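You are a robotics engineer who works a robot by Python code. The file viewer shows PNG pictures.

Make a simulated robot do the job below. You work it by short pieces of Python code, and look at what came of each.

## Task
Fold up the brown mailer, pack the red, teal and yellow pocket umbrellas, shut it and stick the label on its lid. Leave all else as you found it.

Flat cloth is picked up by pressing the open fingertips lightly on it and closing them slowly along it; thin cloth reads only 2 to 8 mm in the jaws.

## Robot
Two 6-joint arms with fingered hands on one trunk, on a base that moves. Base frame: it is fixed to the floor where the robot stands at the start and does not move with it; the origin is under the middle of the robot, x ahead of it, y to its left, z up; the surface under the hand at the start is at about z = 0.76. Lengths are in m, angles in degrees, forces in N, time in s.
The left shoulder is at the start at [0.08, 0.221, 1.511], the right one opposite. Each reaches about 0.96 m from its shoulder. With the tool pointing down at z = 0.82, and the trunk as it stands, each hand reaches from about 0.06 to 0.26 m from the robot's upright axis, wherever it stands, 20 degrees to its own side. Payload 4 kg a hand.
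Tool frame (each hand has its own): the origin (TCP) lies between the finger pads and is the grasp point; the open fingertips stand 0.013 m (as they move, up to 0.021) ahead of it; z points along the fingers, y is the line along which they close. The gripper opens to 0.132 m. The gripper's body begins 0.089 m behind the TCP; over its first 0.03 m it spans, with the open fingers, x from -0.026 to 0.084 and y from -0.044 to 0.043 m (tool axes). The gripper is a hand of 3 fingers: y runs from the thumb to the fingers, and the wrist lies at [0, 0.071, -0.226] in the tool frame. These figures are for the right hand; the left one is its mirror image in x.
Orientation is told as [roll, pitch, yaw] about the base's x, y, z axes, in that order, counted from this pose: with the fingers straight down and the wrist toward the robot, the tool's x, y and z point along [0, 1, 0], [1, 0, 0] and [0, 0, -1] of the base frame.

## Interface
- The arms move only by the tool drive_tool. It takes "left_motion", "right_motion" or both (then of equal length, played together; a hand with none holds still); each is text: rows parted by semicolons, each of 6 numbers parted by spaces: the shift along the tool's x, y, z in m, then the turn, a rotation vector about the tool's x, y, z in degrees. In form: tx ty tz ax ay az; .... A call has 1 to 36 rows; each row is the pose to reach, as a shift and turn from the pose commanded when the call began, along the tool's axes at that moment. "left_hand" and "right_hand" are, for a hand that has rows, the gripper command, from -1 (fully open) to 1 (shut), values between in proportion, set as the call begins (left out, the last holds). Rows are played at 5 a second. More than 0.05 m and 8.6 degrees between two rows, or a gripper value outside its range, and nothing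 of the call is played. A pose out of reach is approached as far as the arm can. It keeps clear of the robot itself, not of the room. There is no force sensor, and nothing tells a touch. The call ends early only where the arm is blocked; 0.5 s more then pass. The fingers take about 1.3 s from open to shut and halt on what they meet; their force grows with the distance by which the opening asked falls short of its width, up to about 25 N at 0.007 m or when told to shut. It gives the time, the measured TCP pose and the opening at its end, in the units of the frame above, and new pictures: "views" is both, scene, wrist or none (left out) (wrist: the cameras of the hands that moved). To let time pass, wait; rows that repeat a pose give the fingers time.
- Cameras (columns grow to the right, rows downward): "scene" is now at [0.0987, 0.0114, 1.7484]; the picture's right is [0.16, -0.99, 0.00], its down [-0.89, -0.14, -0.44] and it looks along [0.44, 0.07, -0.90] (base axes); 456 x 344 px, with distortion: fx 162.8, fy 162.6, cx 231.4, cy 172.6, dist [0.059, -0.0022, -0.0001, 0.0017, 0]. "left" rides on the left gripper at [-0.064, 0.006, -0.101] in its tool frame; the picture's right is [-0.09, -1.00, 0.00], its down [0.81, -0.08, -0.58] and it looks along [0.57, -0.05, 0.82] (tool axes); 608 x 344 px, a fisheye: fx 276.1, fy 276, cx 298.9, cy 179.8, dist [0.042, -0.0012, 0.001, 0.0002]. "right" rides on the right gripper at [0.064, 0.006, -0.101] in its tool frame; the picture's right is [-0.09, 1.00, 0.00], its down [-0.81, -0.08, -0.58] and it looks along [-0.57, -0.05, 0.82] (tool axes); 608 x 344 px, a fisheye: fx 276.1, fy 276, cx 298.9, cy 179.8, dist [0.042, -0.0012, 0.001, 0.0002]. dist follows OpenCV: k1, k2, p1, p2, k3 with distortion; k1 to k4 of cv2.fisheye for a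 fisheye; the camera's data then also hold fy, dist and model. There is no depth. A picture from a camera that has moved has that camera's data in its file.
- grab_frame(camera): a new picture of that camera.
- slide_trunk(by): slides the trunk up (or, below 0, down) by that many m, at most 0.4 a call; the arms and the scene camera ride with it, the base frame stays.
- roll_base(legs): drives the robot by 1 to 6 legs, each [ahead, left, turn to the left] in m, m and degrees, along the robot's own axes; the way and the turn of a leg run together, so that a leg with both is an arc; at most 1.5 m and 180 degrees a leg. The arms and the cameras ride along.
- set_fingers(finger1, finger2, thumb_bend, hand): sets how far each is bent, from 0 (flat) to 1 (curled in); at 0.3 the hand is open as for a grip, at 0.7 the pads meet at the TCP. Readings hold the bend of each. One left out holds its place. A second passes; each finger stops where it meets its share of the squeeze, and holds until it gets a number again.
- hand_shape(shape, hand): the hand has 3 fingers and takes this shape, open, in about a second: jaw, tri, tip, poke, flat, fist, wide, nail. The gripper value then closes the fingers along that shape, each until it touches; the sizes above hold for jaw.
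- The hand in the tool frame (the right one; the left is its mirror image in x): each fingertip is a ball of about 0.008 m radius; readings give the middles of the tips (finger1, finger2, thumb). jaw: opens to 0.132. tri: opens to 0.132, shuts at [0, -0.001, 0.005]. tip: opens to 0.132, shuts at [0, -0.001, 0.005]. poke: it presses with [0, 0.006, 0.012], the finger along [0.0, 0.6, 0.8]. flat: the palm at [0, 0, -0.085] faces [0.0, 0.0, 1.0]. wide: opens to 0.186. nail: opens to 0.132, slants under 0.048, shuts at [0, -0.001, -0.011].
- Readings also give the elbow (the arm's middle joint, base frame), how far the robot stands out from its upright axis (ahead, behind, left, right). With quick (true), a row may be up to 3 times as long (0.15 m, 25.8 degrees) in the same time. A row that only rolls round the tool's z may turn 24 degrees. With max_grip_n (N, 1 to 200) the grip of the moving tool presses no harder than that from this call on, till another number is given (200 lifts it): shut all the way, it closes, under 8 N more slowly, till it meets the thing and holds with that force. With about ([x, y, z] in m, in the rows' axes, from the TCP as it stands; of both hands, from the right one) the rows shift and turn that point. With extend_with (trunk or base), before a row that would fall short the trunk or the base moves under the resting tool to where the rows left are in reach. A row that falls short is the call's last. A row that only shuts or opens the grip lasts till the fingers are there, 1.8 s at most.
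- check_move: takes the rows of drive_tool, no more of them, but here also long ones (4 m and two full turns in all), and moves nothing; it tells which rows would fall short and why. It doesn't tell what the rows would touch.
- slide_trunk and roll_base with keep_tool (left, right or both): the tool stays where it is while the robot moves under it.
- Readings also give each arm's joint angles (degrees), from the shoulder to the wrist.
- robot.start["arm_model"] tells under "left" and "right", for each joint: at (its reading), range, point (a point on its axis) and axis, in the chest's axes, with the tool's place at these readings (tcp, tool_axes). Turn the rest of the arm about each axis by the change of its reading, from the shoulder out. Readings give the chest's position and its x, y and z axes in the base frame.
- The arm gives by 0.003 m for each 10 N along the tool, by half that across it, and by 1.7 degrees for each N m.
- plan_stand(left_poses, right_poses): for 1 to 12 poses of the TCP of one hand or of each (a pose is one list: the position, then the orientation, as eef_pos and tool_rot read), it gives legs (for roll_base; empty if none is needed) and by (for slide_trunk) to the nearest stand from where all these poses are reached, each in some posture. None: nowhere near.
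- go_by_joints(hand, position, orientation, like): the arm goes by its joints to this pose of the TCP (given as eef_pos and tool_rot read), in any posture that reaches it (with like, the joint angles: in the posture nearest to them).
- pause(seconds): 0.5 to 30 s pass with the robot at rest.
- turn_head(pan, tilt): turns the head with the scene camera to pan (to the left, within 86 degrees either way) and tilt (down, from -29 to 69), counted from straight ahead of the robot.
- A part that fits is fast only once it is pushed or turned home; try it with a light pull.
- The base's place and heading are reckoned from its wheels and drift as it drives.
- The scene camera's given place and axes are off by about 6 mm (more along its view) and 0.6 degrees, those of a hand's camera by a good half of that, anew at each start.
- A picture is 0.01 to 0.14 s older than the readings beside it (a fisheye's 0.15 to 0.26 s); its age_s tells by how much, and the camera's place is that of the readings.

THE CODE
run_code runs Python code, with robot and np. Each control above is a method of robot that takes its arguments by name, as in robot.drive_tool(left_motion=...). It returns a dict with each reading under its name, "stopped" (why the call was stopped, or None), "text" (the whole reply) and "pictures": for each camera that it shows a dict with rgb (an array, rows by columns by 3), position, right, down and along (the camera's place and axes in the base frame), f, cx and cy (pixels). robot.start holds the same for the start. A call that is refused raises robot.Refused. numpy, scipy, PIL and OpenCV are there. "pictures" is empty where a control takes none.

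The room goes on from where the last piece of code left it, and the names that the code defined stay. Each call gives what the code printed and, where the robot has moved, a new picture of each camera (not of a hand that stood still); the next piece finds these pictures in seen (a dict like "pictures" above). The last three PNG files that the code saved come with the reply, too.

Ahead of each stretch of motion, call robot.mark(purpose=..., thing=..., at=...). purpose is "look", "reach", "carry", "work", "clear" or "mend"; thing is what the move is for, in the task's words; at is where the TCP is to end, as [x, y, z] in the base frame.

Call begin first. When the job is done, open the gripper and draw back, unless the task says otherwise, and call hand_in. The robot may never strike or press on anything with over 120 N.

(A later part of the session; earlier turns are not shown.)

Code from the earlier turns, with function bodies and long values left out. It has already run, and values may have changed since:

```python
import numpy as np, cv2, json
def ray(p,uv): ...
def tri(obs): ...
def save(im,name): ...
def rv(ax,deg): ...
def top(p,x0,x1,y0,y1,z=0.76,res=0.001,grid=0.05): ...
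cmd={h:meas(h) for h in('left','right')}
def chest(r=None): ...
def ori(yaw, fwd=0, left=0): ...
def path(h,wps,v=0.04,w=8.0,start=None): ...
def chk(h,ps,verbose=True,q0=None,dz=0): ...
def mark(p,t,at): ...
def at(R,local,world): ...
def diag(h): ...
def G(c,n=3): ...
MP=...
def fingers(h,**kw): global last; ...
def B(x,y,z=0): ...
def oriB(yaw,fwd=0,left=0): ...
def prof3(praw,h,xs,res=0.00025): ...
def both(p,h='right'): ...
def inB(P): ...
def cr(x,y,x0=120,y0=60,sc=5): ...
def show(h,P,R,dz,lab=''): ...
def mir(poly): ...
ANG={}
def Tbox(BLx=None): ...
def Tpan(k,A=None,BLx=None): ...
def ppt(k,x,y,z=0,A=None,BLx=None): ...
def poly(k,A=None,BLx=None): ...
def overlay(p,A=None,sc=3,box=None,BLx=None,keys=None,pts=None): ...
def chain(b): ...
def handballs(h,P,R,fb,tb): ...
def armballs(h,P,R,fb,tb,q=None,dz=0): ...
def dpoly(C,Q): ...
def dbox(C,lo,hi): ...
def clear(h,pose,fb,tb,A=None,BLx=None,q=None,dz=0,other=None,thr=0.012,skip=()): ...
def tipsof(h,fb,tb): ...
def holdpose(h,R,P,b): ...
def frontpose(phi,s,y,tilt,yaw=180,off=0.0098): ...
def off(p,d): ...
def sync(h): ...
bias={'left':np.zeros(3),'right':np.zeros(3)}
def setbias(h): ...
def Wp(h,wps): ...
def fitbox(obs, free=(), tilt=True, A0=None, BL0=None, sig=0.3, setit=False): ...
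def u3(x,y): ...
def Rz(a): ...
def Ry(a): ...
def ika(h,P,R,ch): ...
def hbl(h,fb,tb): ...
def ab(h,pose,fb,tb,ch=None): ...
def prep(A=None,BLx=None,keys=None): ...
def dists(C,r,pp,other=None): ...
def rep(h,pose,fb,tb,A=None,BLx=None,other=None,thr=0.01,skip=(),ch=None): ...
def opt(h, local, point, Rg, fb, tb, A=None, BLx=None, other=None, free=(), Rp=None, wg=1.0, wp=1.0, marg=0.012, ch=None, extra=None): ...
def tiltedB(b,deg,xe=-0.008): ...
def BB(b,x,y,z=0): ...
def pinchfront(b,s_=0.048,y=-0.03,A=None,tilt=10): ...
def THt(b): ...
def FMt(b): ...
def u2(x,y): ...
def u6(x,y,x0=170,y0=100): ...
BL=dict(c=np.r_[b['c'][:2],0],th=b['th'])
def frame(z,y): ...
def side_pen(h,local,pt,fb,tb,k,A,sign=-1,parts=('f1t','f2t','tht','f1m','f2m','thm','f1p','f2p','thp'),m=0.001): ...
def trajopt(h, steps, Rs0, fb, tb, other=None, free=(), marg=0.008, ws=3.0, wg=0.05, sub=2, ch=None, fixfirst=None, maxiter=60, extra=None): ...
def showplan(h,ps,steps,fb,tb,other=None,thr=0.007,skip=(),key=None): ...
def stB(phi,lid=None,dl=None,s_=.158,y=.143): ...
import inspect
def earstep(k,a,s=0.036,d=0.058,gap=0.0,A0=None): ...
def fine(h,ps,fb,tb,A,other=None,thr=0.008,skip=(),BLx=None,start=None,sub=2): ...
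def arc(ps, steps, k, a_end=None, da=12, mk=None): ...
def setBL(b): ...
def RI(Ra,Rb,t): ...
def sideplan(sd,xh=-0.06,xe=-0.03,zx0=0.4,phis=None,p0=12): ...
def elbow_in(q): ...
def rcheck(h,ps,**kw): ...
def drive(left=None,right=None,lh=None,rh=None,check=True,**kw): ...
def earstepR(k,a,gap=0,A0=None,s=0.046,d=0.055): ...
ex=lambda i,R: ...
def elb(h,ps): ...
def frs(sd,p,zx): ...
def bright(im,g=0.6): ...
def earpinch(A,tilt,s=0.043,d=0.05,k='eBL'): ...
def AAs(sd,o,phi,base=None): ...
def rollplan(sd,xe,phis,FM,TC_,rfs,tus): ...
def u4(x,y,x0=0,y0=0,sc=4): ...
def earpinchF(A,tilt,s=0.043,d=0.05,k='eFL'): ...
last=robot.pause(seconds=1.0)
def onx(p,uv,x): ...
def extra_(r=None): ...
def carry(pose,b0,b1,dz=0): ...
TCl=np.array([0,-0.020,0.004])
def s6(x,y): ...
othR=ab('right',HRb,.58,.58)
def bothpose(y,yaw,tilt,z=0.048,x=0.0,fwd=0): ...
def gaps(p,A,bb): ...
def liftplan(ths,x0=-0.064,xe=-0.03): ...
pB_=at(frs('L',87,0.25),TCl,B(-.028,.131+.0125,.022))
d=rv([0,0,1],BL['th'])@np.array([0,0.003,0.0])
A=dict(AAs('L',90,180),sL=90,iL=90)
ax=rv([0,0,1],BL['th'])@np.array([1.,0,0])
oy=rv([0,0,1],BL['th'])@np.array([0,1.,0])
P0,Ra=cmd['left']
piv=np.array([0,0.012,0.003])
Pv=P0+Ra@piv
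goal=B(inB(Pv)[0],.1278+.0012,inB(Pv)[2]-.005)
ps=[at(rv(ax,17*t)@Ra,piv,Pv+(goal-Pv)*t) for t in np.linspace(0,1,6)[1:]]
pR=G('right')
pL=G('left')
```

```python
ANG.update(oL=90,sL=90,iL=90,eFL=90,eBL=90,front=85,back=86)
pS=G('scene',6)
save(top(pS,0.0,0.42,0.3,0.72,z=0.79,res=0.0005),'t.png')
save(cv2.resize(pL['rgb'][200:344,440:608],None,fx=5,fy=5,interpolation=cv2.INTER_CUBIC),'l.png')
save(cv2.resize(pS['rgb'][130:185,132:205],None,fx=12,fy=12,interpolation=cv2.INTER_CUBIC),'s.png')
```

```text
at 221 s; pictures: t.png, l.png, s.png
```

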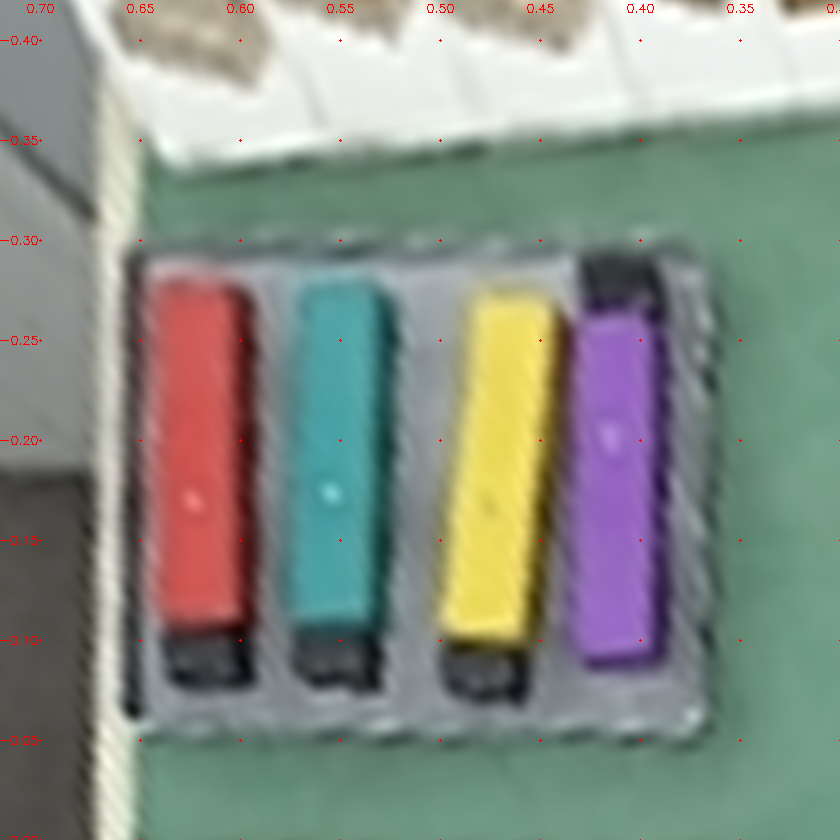

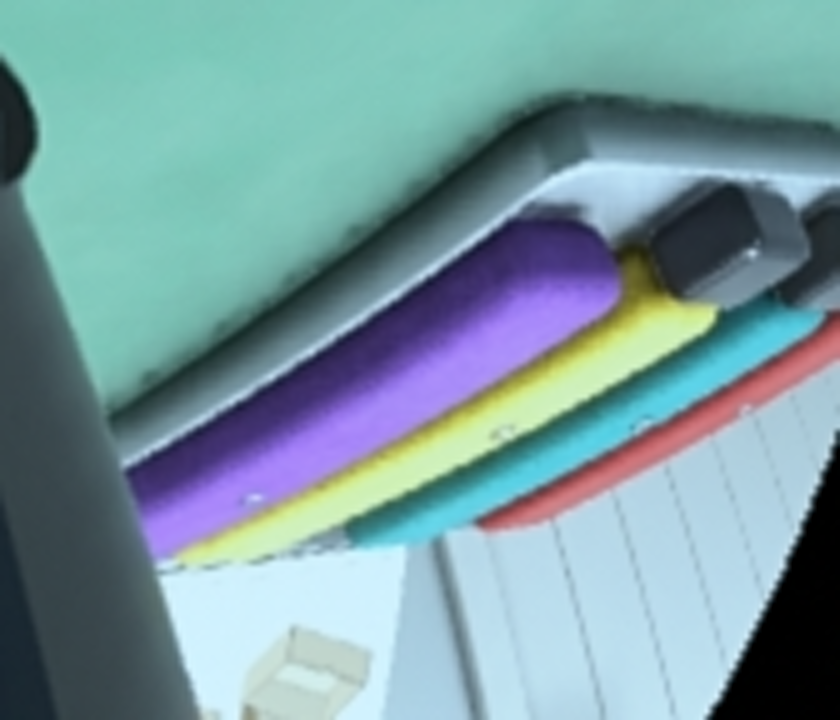

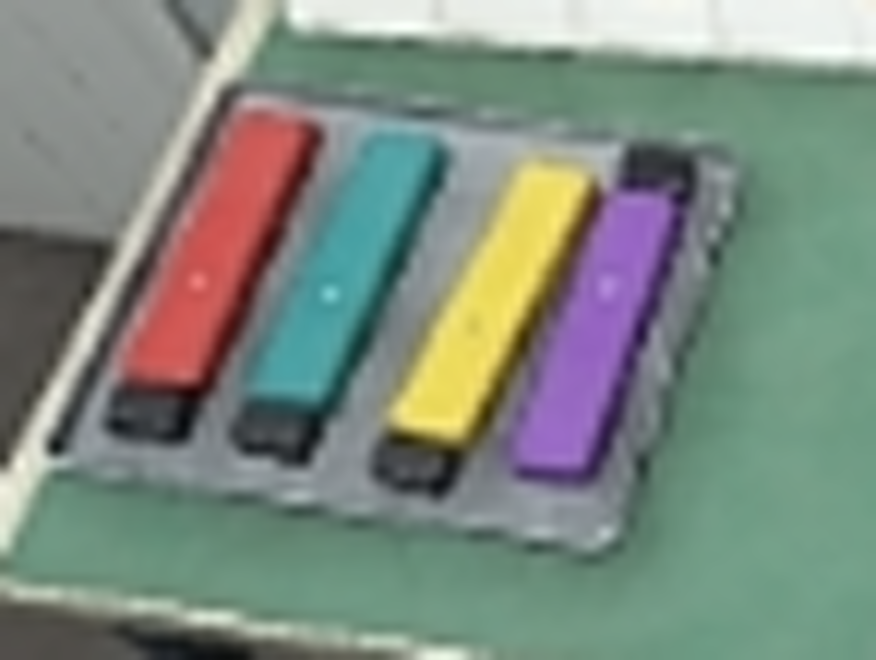

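```python
NB=dict(c=np.array([0.118,0.013,0]),th=0.0)
for dz in(0,-.05):
  c,Rc=chest(); ch=(c+[0,0,dz],Rc)
  for tl in(10,20,28):
    out=[]
    for P in([.185,.62,.785],[.185,.55,.785],[.17,.47,.785]):
        q,over,*_=ika('left',np.array(P),ori(-90,tl),ch); out.append((q.round().astype(int).tolist(),round(float(over),3)))
    Rp=rv([0,0,1],-90)@ori(-90,tl)
    for P in([.15,.013,.78],[.095,.013,.78],[.11,.013,.88]):
        q,over,*_=ika('left',np.array(P),Rp,ch); out.append((q.round().astype(int).tolist(),round(float(over),3)))
    print(dz,tl); [print('   ',o) for o in out]
```

```text
0 10
    ([34, 34, 44, -36, -51, -105], 0.0)
    ([28, 25, 58, -36, -59, -103], 0.0)
    ([21, 16, 71, -37, -67, -99], 0.0)
    ([-24, 8, 81, -10, -49, -149], 0.0)
    ([-28, 0, 90, -13, -51, -145], 0.0)
    ([-27, 3, 104, -10, -67, -150], 0.0)
0 20
    ([37, 27, 53, -30, -44, -105], 0.0)
    ([30, 19, 65, -32, -51, -101], 0.0)
    ([22, 10, 77, -35, -59, -95], 0.0)
    ([-20, 6, 82, 3, -44, -155], 0.0)
    ([-22, -2, 91, 1, -45, -151], 0.0)
    ([-21, 0, 105, 1, -62, -152], 0.0)
0 28
    ([39, 23, 57, -26, -38, -104], 0.0)
    ([32, 15, 69, -30, -44, -98], 0.0)
    ([24, 6, 80, -34, -51, -91], 0.0)
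    ([-16, 5, 81, 16, -41, -163], 0.0)
    ([-18, -3, 90, 13, -41, -159], 0.0)
    ([-17, -1, 105, 11, -57, -155], 0.0)
-0.05 10
    ([34, 31, 57, -32, -60, -112], 0.0)
    ([28, 23, 69, -33, -67, -109], 0.0)
    ([21, 15, 81, -35, -74, -104], 0.0)
    ([-24, 8, 90, -9, -57, -151], 0.0)
    ([-28, 0, 99, -11, -59, -147], 0.0)
    ([-27, 5, 110, -10, -75, -151], 0.0)
-0.05 20
    ([37, 25, 65, -26, -53, -111], 0.0)
    ([30, 18, 75, -29, -59, -106], 0.0)
    ([22, 10, 86, -33, -66, -100], 0.0)
    ([-20, 5, 91, 3, -52, -155], 0.0)
    ([-22, -3, 100, 1, -54, -151], 0.0)
    ([-21, 2, 112, 1, -70, -152], 0.0)
-0.05 28
    ([39, 21, 69, -22, -46, -110], 0.0)
    ([32, 14, 79, -26, -52, -104], 0.0)
    ([24, 5, 90, -31, -58, -96], 0.0)
    ([-16, 4, 90, 14, -49, -159], 0.0)
    ([-18, -4, 99, 12, -49, -156], 0.0)
    ([-17, 0, 112, 10, -66, -153], 0.0)
at 221 s; pictures: none, as the robot has not moved
```

```python
Ra=cmd['right'][1]; Rw=ori(90,0,0); Rw=np.stack([np.cross(y_:=np.array([0,np.sin(np.radians(28)),np.cos(np.radians(28))]),z_:=np.array([.12,np.cos(np.radians(28)),-np.sin(np.radians(28))])/np.hypot(1,.12)),y_,z_],1)
WAITR=(BB(NB,.125,-.235,.15),Rw)
W1=[(cmd['right'][0]+[0,.004,.03],Ra),(B(.015,-.045,.105),RI(Ra,Rw,.1)),(B(.02,-.14,.135),RI(Ra,Rw,.5))]
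W2=[(B(.05,-.235,.15),RI(Ra,Rw,.9)),(BB(NB,.06,-.245,.15),Rw),WAITR]
p1=path('right',W1,v=0.04); p2=path('right',W2,v=0.035,start=p1[-1])
othL=ab('left',cmd['left'],.62,.7)
fine('right',p1+p2,.58,.58,ANG,othL,thr=0.008,skip=('base','table')); print(rep('right',WAITR,.7,.7,ANG,NB,None,0.03)); chk('right',p1+p2)
pl=path('left',[off(cmd['left'],[0.004,-.003,.004]),off(cmd['left'],[0.0745,-.003,.004]),off(cmd['left'],[0.0745,-.003,.002])],v=0.016); chk('left',pl); print(len(p2),len(pl))
```

```text
13 1.0  q=[19, 28, 65, 22, -95, -101]
shaft:neck=28 shaft:palm=21 q=[19, 28, 65, 22, -95, -101]
right 14 rows; ik err 0.0000 min [ -25.   -3.   65.  -18. -106. -102.] max [ 23.  28. 111.  22. -95. -66.] end [  19.   28.   65.   22.  -95. -101.] maxstep 8.0
left 7 rows; ik err 0.0001 min [ -28.  -10.   92.  -41. -101.  -63.] max [-23.  -1. 102. -40. -97. -59.] end [-23.  -1.  92. -41. -97. -63.] maxstep 2.0
8 7
at 221 s; pictures: none, as the robot has not moved
```

```python
Rw=rv([0,0,1],-BL['th'])@frs('R',32,0.12); WAITR=(BB(NB,.08,-.232,.155),Rw)
W1=[(cmd['right'][0]+[0,.004,.03],Ra),(B(.015,-.045,.105),RI(Ra,Rw,.1)),(B(.02,-.14,.135),RI(Ra,Rw,.5))]
W2=[(B(.05,-.232,.15),RI(Ra,Rw,.9)),WAITR]
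p1=path('right',W1,v=0.04); p2=path('right',W2,v=0.035,start=p1[-1]); print(rep('right',WAITR,.7,.7,ANG,NB,None,0.05))
mark('carry','the folded mailer, fully onto the bench',pl[-1][0])
drive(right=p1+p2,left=[cmd['left']]*5+pl,rh=0.8); diag('left')
BL['c']=NB['c'].copy(); BL['th']=0.
pR=G('right');pL=G('left');pS=G('scene')
save(overlay(pL,ANG,2),'l.png');save(overlay(pS,ANG,6,box=(180,100,320,220)),'s.png');save(overlay(pR,ANG,2),'r.png')
```

```text
dR:f1m=43 dR:f1t=38 dR:f2m=33 dR:f2p=47 dR:f2t=29 dR:tht=40 q=[19, 20, 81, 19, -100, -99]
left P=[0.0844 0.151  0.7905] dP=[-0.1  1.4  1.7] dR=0.3 gap=0.0106 bend=[0.62, 0.62, 0.7] q=[-24.  -1.  94. -41. -97. -63.]
right P=[ 0.1994 -0.2203  0.918 ] dP=[ 1.4 -1.3  0.5] dR=0.3 gap=0.0121 bend=[0.66, 0.66, 0.66] q=[  19.   19.   82.   19. -101.  -99.]
left cmd [0.0844 0.1496 0.7888] read [-0.1  1.4  1.7] cam [ 0.4 -0.2  0.8] fk [-1.4 -1.8  2.5] tips [[-0.0121, 0.0221, 0.0029], [0.012, 0.022, 0.0034], [-0.0005, 0.0009, 0.0026]] chest [-0.3862  0.0023  1.4098]
at 225 s; pictures: scene, right, left, l.png, s.png, r.png
```

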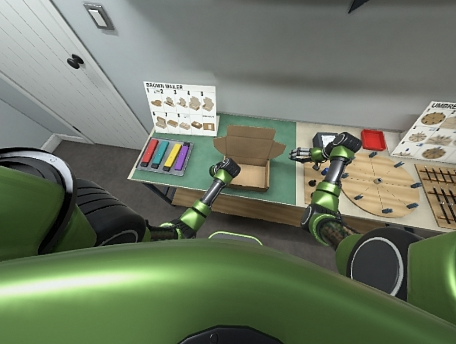

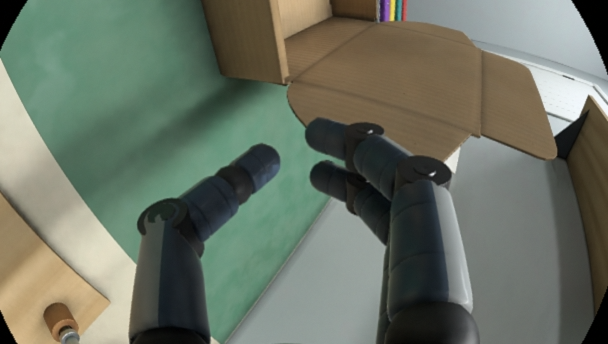

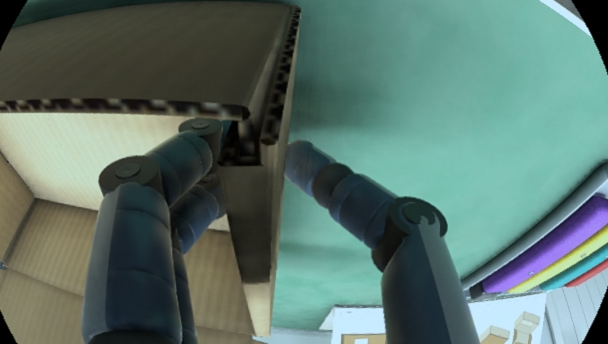

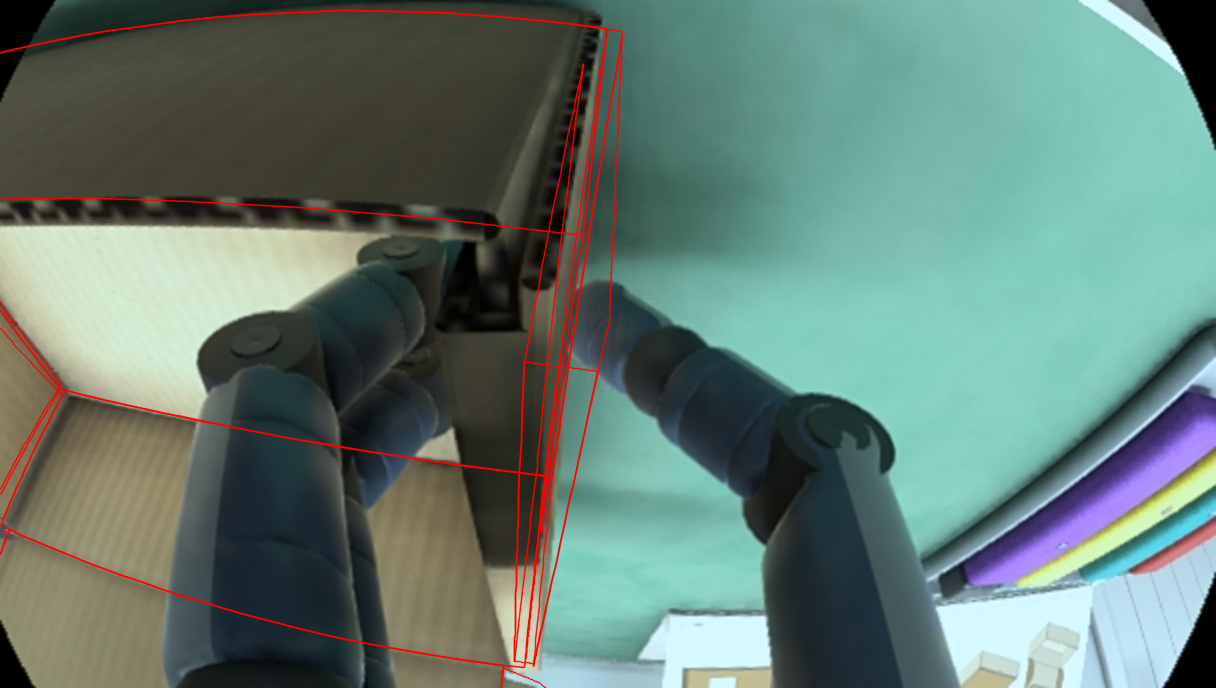

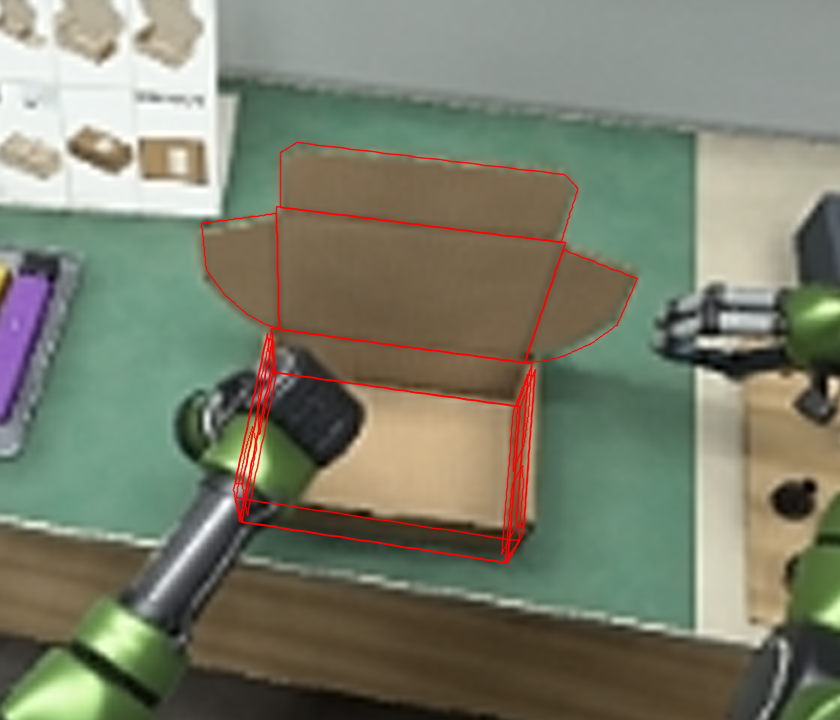

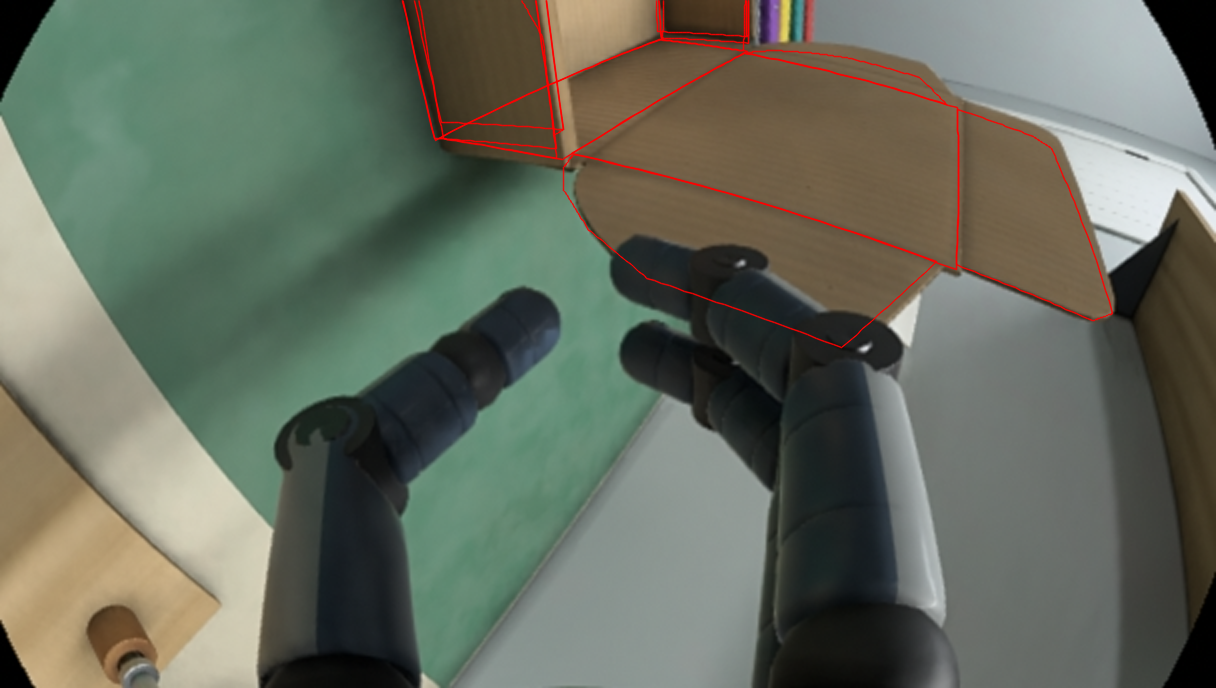

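```python
Ra=cmd['left'][1]; Ru=ori(-90,10); P0=cmd['left'][0]
W=[(P0+[0,-.008,.02],Ra),(P0+[0,-.008,.08],RI(Ra,Ru,.3)),(np.array([.10,.22,.895]),RI(Ra,Ru,.6)),(np.array([.15,.5,.895]),Ru),(np.array([.172,.615,.865]),Ru)]
ps=[cmd['left']]+path('left',W,v=0.045); fine('left',ps[2:],.54,.54,ANG,None,thr=0.01,start=ps[1]); chk('left',ps)
mark('reach','red umbrella',[.18,.62,.785])
drive(left=ps,lh=0.15); diag('left')
pL=G('left');pS=G('scene',5);pR=G('right')
save(cv2.resize(pL['rgb'],None,fx=2,fy=2,interpolation=cv2.INTER_CUBIC),'l.png');save(top(pL,0.04,0.34,0.36,0.70,z=0.79,res=0.0004),'t.png');save(overlay(pS,ANG,6,box=(180,100,320,220)),'s.png')
```

```text
13 1.0  q=[35, 27, 68, -29, -66, -117]
left 16 rows; ik err 0.0000 min [ -24.   -1.   68.  -43. -108. -117.] max [ 35.  27. 109. -29. -66. -63.] end [  35.   27.   68.  -29.  -66. -117.] maxstep 9.0
left P=[0.1712 0.6161 0.8653] dP=[-0.8  1.1  0.3] dR=0.3 gap=0.0560 bend=[0.53, 0.53, 0.53] q=[  35.   27.   69.  -29.  -66. -118.]
left cmd [0.172 0.615 0.865] read [-0.8  1.1  0.3] cam [-0.8  1.5 -0.9] fk [-3.   1.3  2.6] tips [[-0.0115, 0.036, 0.0055], [0.0113, 0.0358, 0.0047], [-0.0005, -0.0359, 0.0039]] chest [-0.3864  0.0049  1.4099]
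at 230 s; pictures: scene, left, l.png, t.png, s.png
```

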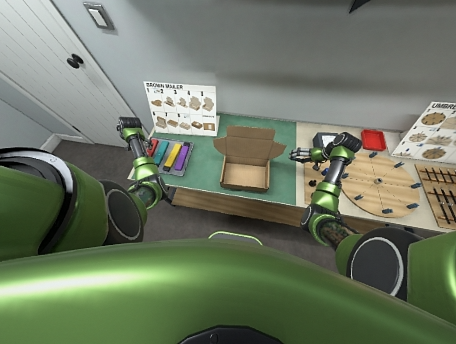

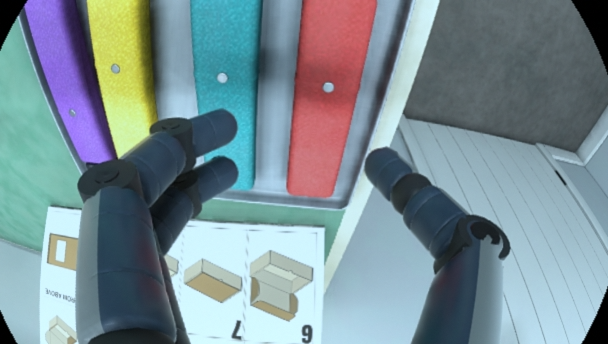

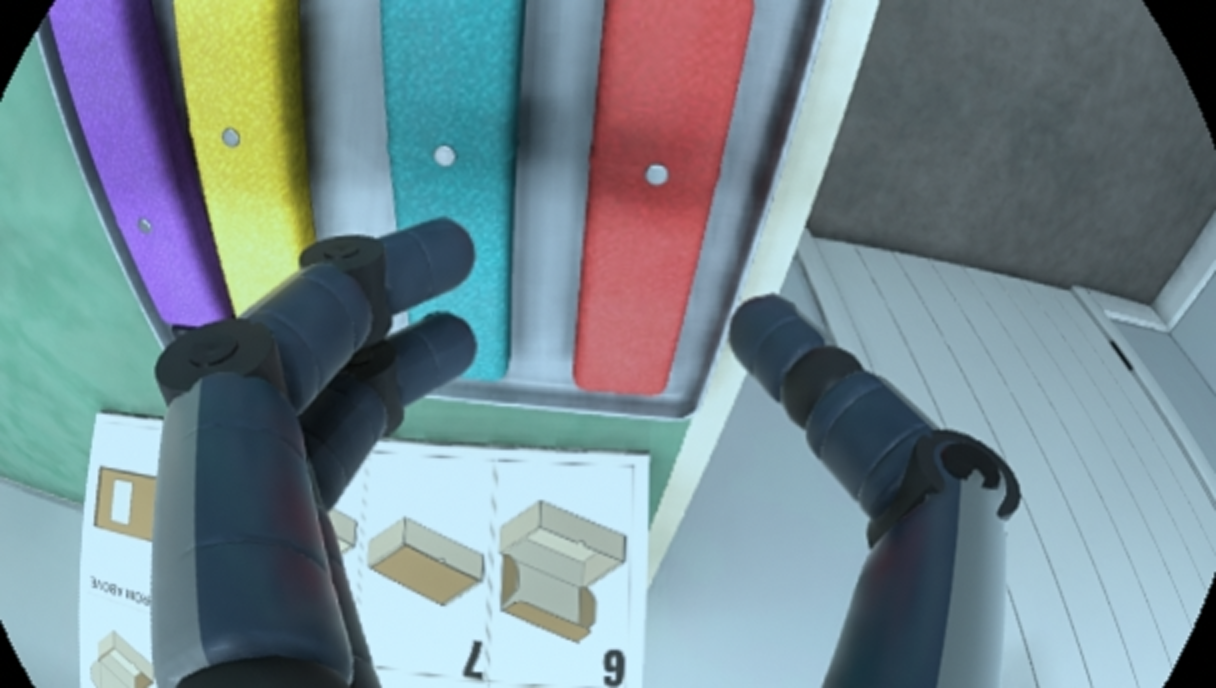

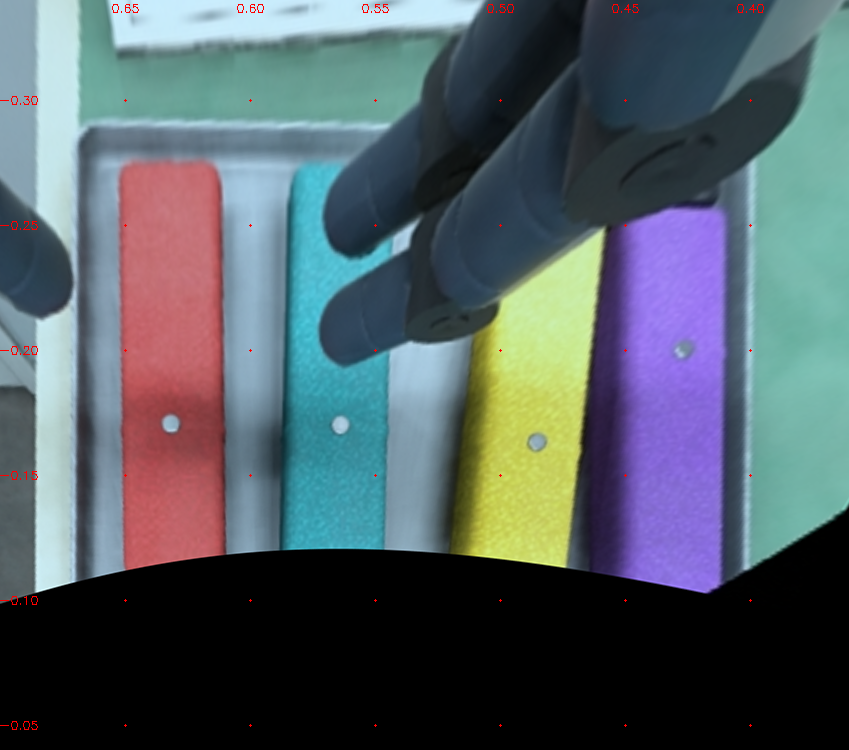

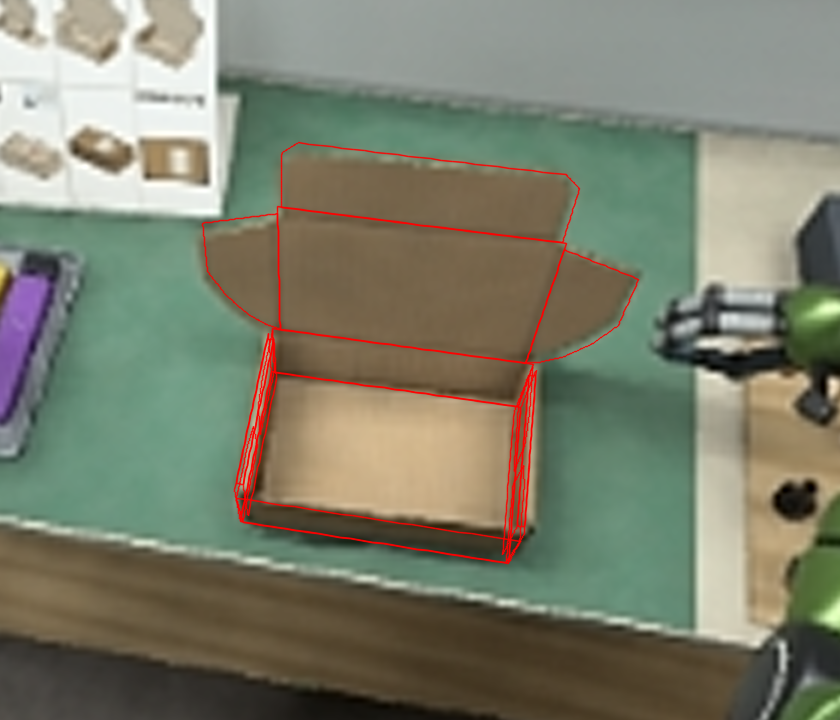

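```python
pL1=pL; bias['left']=np.array([-.0008,.0013,-.0003])
drive(left=path('left',Wp('left',[(np.array([.166,.630,.818]),Ru)]),v=0.025),lh=0.25); diag('left')
pL=G('left'); save(cv2.resize(pL['rgb'],None,fx=2,fy=2,interpolation=cv2.INTER_CUBIC),'l.png')
```

```text
left P=[0.1649 0.6302 0.8169] dP=[-1.9  1.5 -1.4] dR=0.3 gap=0.0487 bend=[0.55, 0.55, 0.55] q=[  37.   28.   59.  -30.  -58. -114.]
left cmd [0.1668 0.6287 0.8183] read [-1.9  1.5 -1.4] cam [-2.7  0.9 -2.5] fk [-3.3  0.5  0.5] tips [[-0.0119, 0.0318, 0.0059], [0.0118, 0.0323, 0.0048], [-0.0001, -0.0332, 0.0037]] chest [-0.3862  0.0051  1.4099]
at 232 s; pictures: scene, left, l.png
```

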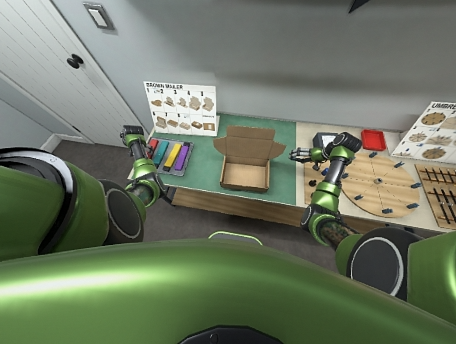

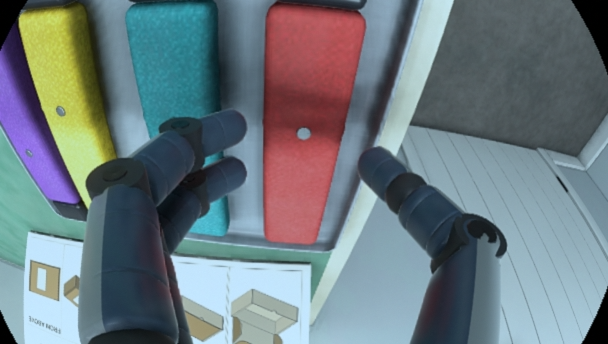

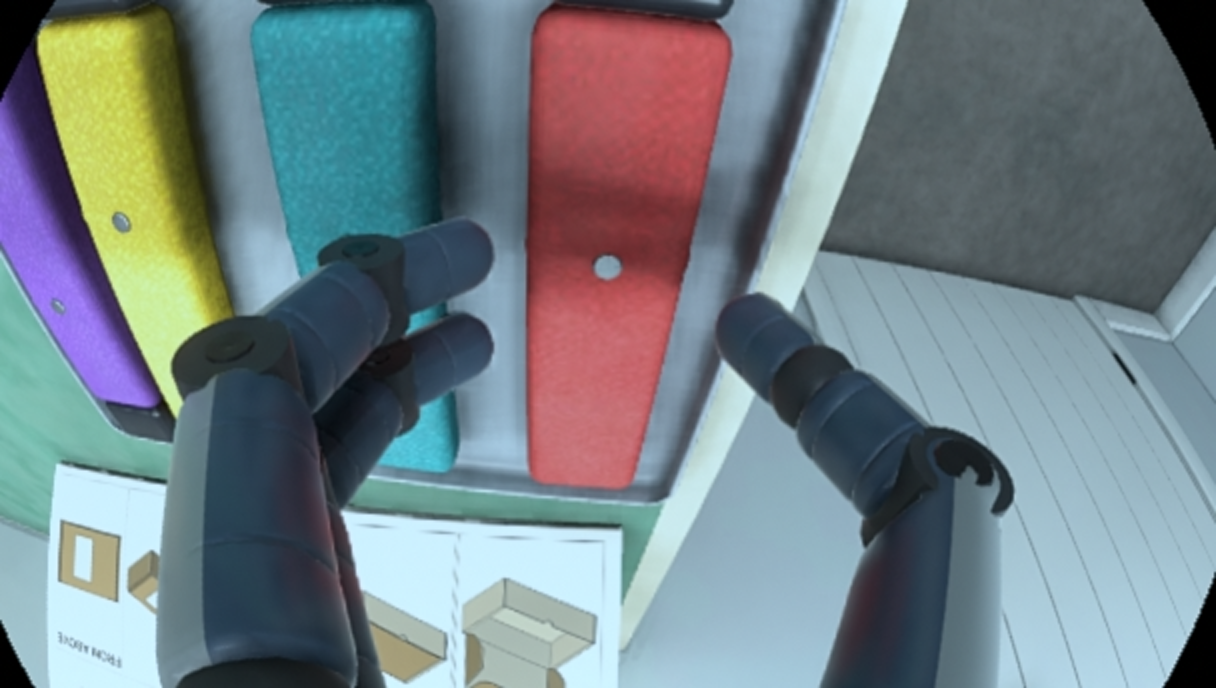

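```python
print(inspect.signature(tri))
def tri2(pa,ua,pb,ub):
    A_=np.zeros((3,3)); b_=np.zeros(3); L=[]
    for p,u in((pa,ua),(pb,ub)):
        d=np.ravel(ray(p,np.array(u,float))); d/=np.linalg.norm(d); M=np.eye(3)-np.outer(d,d); A_+=M; b_+=M@p['position']; L.append((M,p['position']))
    X=np.linalg.solve(A_,b_); return X.round(4),round(1e3*np.linalg.norm(L[0][0]@(X-L[0][1])),1)
for nm,a,b_ in[('red',(656,174),(607,267)),('yellow',(231,137),(121,222)),('purple',(145,226),(58,307)),('tray corner',(686,415),(661,499)),('card corner',(650,454),(622,528)),('red end L',(578,384),(533,478))]: print(nm,tri2(pL1,u2(*a),pL,u2(*b_)))
save(top(pL,0.06,0.32,0.40,0.70,z=0.785,res=0.0003),'t.png')
```

```text
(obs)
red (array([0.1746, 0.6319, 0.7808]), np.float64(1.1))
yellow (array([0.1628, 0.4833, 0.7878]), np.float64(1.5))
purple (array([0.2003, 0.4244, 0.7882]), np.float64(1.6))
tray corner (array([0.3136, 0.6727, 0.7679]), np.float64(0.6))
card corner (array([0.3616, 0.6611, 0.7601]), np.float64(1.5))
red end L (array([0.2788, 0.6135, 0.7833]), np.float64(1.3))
at 232 s; pictures: t.png
```

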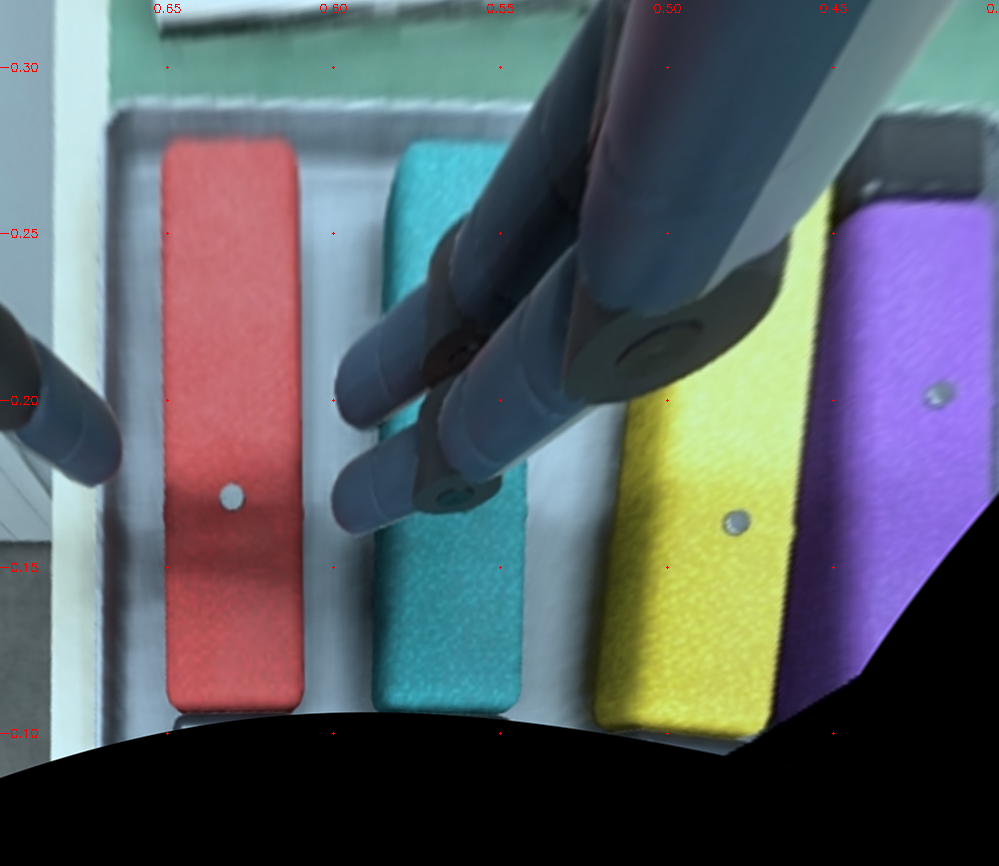

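```python
bias['left']=np.array([-.0022,.001,-.0018]); Ru=ori(-90,8)
GR=at(Ru,[0,0,.005],[.175,.6305,.7795])
drive(left=path('left',Wp('left',[GR]),v=0.012))
diag('left')
drive(left=[cmd['left']],lh=1.0); print(last['left_fingertips'])
mark('carry','red umbrella',B(.033,0,.02))
drive(left=path('left',[off(cmd['left'],[0,0,.015])+(0.008,),off(cmd['left'],[-.005,-.01,.06])],v=0.025)); print(last['left_fingertips'])
pL=G('left'); pR=G('right'); pS=G('scene')
save(cv2.resize(pL['rgb'],None,fx=2,fy=2,interpolation=cv2.INTER_CUBIC),'l.png'); save(overlay(pR,ANG,3,box=(180,0,608,200),keys=['oR','back','lid','dR','tuck','dL']),'r.png')
```

```text
left P=[0.1758 0.6303 0.7864] dP=[-0.7  0.8  0.1] dR=0.4 gap=0.0486 bend=[0.56, 0.55, 0.55] q=[  36.   33.   46.  -35.  -52. -108.]
left cmd [0.1765 0.6295 0.7863] read [-0.7  0.8  0.1] cam [-0.1 -0.2 -1.1] fk [-1.8 -0.1  2.5] tips [[-0.0119, 0.0318, 0.0059], [0.0118, 0.0323, 0.0048], [0.0006, -0.0341, 0.0039]] chest [-0.3863  0.0051  1.41  ]
left P=[0.1763 0.6302 0.7861] dP=[-0.2  0.7 -0.2] dR=0.3 gap=0.0401 bend=[0.59, 0.59, 0.57] q=[  36.   33.   46.  -35.  -52. -108.]
[[-0.0121, 0.0276, 0.0049], [0.0118, 0.0268, 0.0046], [0.0004, -0.0279, 0.003]]
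left P=[0.1698 0.618  0.8473] dP=[-1.7 -1.5  1. ] dR=0.3 gap=0.0401 bend=[0.59, 0.59, 0.57] q=[  35.   28.   65.  -30.  -64. -116.]
[[-0.0121, 0.0276, 0.0049], [0.0118, 0.0268, 0.0046], [0.0004, -0.0279, 0.003]]
at 236 s; pictures: scene, left, l.png, r.png
```

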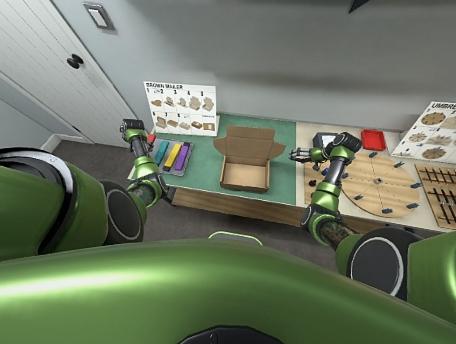

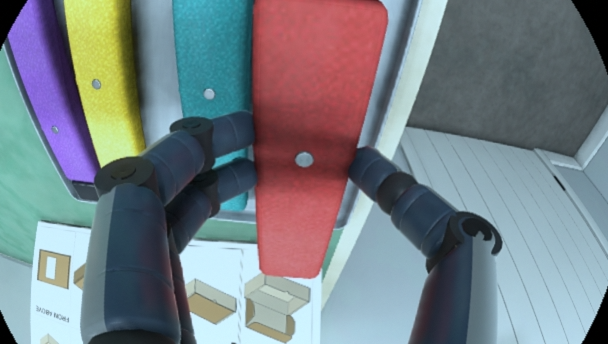

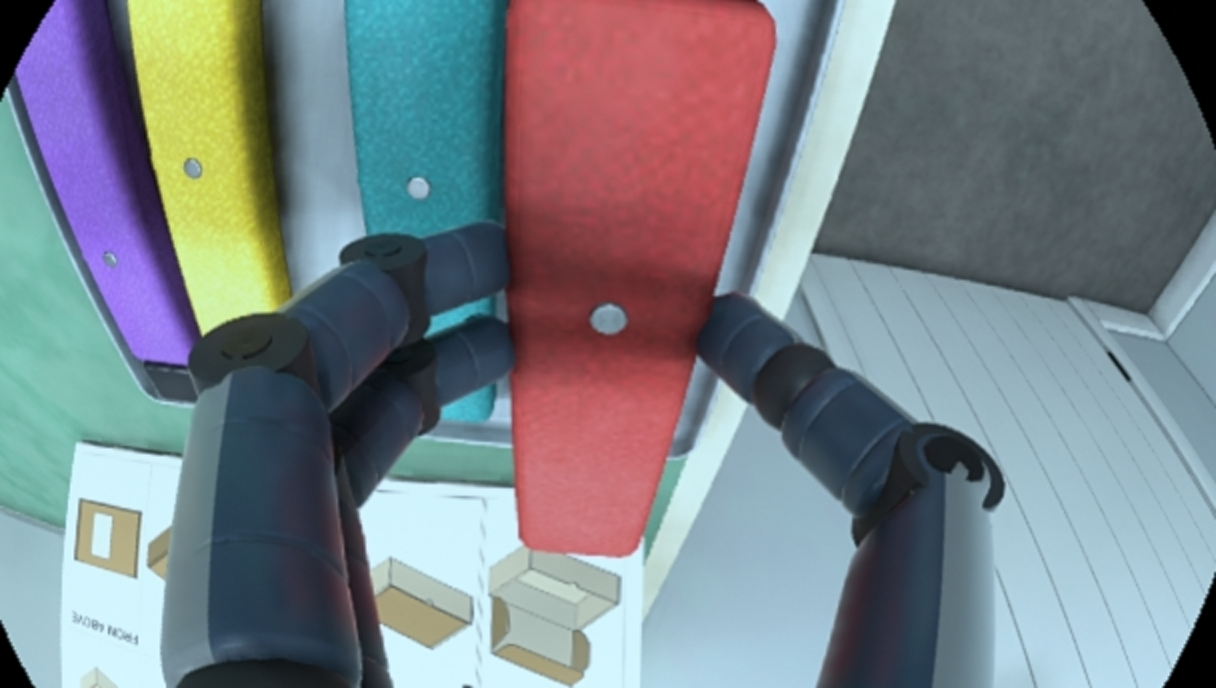

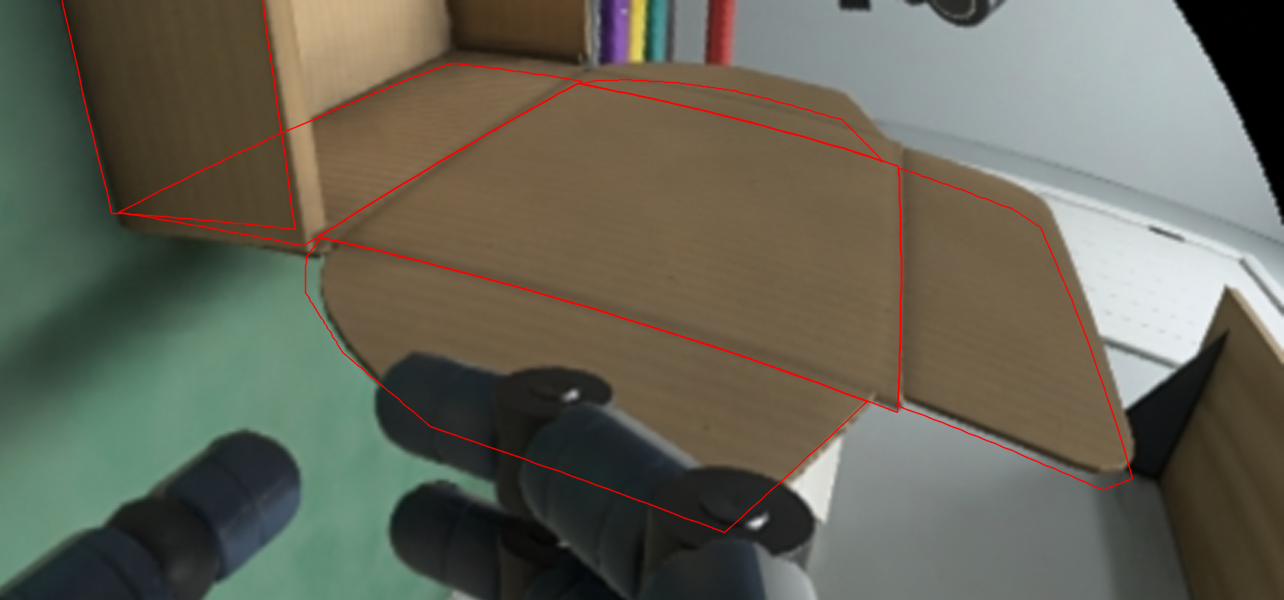

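```python
def r3(x,y): return u4(x,y,180,0,3)
ob=[(pR,'base',(.086,-.131),r3(118,221)),(pR,'back',(.164,-.129),r3(321,254)),(pR,'base',(.085,.122),r3(452,51)),(pR,'lid',(.165,.1205),r3(588,69)),(pR,'lid',(.329,-.1205),r3(902,402)),(pR,'lid',(.329,.1205),r3(902,148)),(pR,'dL',MP['dLr'],r3(846,93)),
(pS,'dL',MP['dLr'],s6(202,228)),(pS,'dR',MP['dRr'],s6(637,277)),(pS,'front',(-.163,-.128),s6(517,560)),(pS,'front',(-.163,.128),s6(240,527))]
b,A2=fitbox(ob,('back','lid'),tilt=False); setBL(b); ANG.update(back=A2['back'],lid=A2['lid'])
save(overlay(pS,ANG,6,box=(180,100,320,220)),'s.png')
```

```text
c [0.1141 0.0123 0.0007] th 2.3 tilt [-0.  -0.3] {'back': 84.2, 'lid': 1.1} res [1.7 2.  1.5 1.  0.6 1.3 1.4 1.6 0.6 4.6 4.5]
at 236 s; pictures: s.png
```

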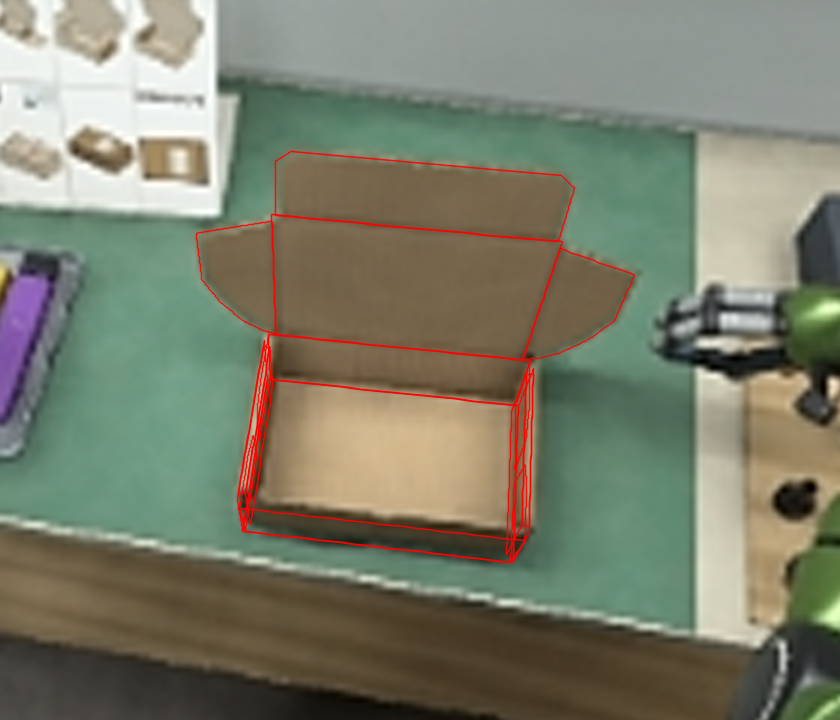

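```python
BL['c'][:2]=[0.115,0.012]; BL['th']=2.0
def Rplace(tilt=0,dyaw=0,Rg=None): return rv(rv([0,0,1],BL['th'])@[0,1,0],-tilt)@rv([0,0,1],-90+BL['th']+dyaw)@(Ru if Rg is None else Rg)
TP=np.array([0,0,.005]); print(Rplace(12)[:,2].round(2))
def umb_ends(p,Rg=None):
    Rg=Ru if Rg is None else Rg; c=p[0]+p[1]@TP; a=p[1]@Rg.T@[1,0,0]; return inB(c+a*.103).round(3),inB(c-a*.1).round(3)
Ra=cmd['left'][1]; Rp_=Rplace(4)
W=[at(RI(Ra,Rp_,.25),TP,[.15,.53,.872]),at(RI(Ra,Rp_,.85),TP,[.125,.33,.875]),at(Rp_,TP,[.125,.2,.875]),at(Rp_,TP,B(.018,0.0,.108))]
ps=path('left',W,v=0.04,w=8); othR=ab('right',cmd['right'],.66,.66)
fine('left',ps,.58,.58,ANG,othR,thr=0.015); chk('left',ps); print([umb_ends(p) for p in W]); elb('left',ps[::3])
drive(left=ps); diag('left')
pL=G('left'); save(overlay(pL,ANG,2),'l.png')
```

```text
[ 0.21 -0.13 -0.97]
18 1.0  q=[-28, 4, 102, -16, -64, -147]
left 19 rows; ik err 0.0489 min [ -28.   -4.   73.  -27.  -66. -172.] max [  33.   23.  111.    9.  -62. -124.] end [ -28.    4.  102.  -16.  -64. -147.] maxstep 8.0
[(array([0.147, 0.475, 0.111]), array([-0.038,  0.557,  0.108])), (array([0.045, 0.217, 0.113]), array([-0.002,  0.415,  0.112])), (array([0.017, 0.085, 0.113]), array([0.017, 0.288, 0.113])), (array([ 0.018, -0.103,  0.108]), array([0.018, 0.1  , 0.108]))]
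[(0.23, 0.321), (0.175, 0.275), (0.134, 0.246), (0.104, 0.229), (0.09, 0.221), (0.099, 0.215), (0.133, 0.19)]
left 19 rows; ik err 0.0489 min [ -28.   -4.   73.  -27.  -66. -172.] max [  33.   23.  111.    9.  -62. -124.] end [ -28.    4.  102.  -16.  -64. -147.] maxstep 8.0
Traceback (most recent call last):
  File "code164", line 11, in <module>
    drive(left=ps); diag('left')
    ~~~~~^^^^^^^^^
  File "code95", line 7, in drive
    r=_drive0(left,right,lh,rh,check,**kw)
  File "code8", line 60, in drive
    if check and not chk(h,ps[h],False): chk(h,ps[h]); raise RuntimeError('ik fails '+h)
                                                       ^^^^^^^^^^^^^^^^^^^^^^^^^^^^^^^^^
RuntimeError: ik fails left
at 236 s; pictures: none, as the robot has not moved
```

```python
def carryW(Ra,Rp_,start,end):
    return [at(RI(Ra,Rp_,.15),TP,[.14,start[1]-.08,.872]),at(RI(Ra,Rp_,.55),TP,[.105,.33,.875]),at(RI(Ra,Rp_,.8),TP,[.11,.19,.875]),at(Rp_,TP,end)]
W=carryW(Ra,Rp_,cmd['left'][0],B(.018,0.0,.108))
ps=path('left',W,v=0.04,w=8); chk('left',ps)
print([umb_ends(p)[0].tolist() for p in ps[6:]])
drive(left=ps); diag('left')
pL=G('left'); save(overlay(pL,ANG,2),'l.png')
```

```text
left 18 rows; ik err 0.0000 min [ -28.   -7.   73.  -28.  -70. -151.] max [  34.   24.  114.  -12.  -64. -121.] end [ -28.    4.  102.  -16.  -64. -147.] maxstep 8.0
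[[0.096, 0.323, 0.113], [0.082, 0.281, 0.113], [0.067, 0.239, 0.114], [0.059, 0.198, 0.114], [0.05, 0.158, 0.114], [0.042, 0.118, 0.114], [0.032, 0.08, 0.113], [0.03, 0.043, 0.112], [0.027, 0.006, 0.111], [0.024, -0.031, 0.11], [0.021, -0.067, 0.109], [0.018, -0.103, 0.108]]
left P=[0.133  0.0144 0.878 ] dP=[0.4 1.1 2.6] dR=0.2 gap=0.0400 bend=[0.59, 0.59, 0.57] q=[ -28.    3.  103.  -16.  -64. -146.]
left cmd [0.1326 0.0133 0.8754] read [0.4 1.1 2.6] cam [-1.3  0.4  0.5] fk [-2.5 -1.6  4.5] tips [[-0.0121, 0.0276, 0.0049], [0.0116, 0.0255, 0.0046], [0.0004, -0.0279, 0.003]] chest [-0.3864  0.0017  1.4109]
at 241 s; pictures: scene, left, l.png
```

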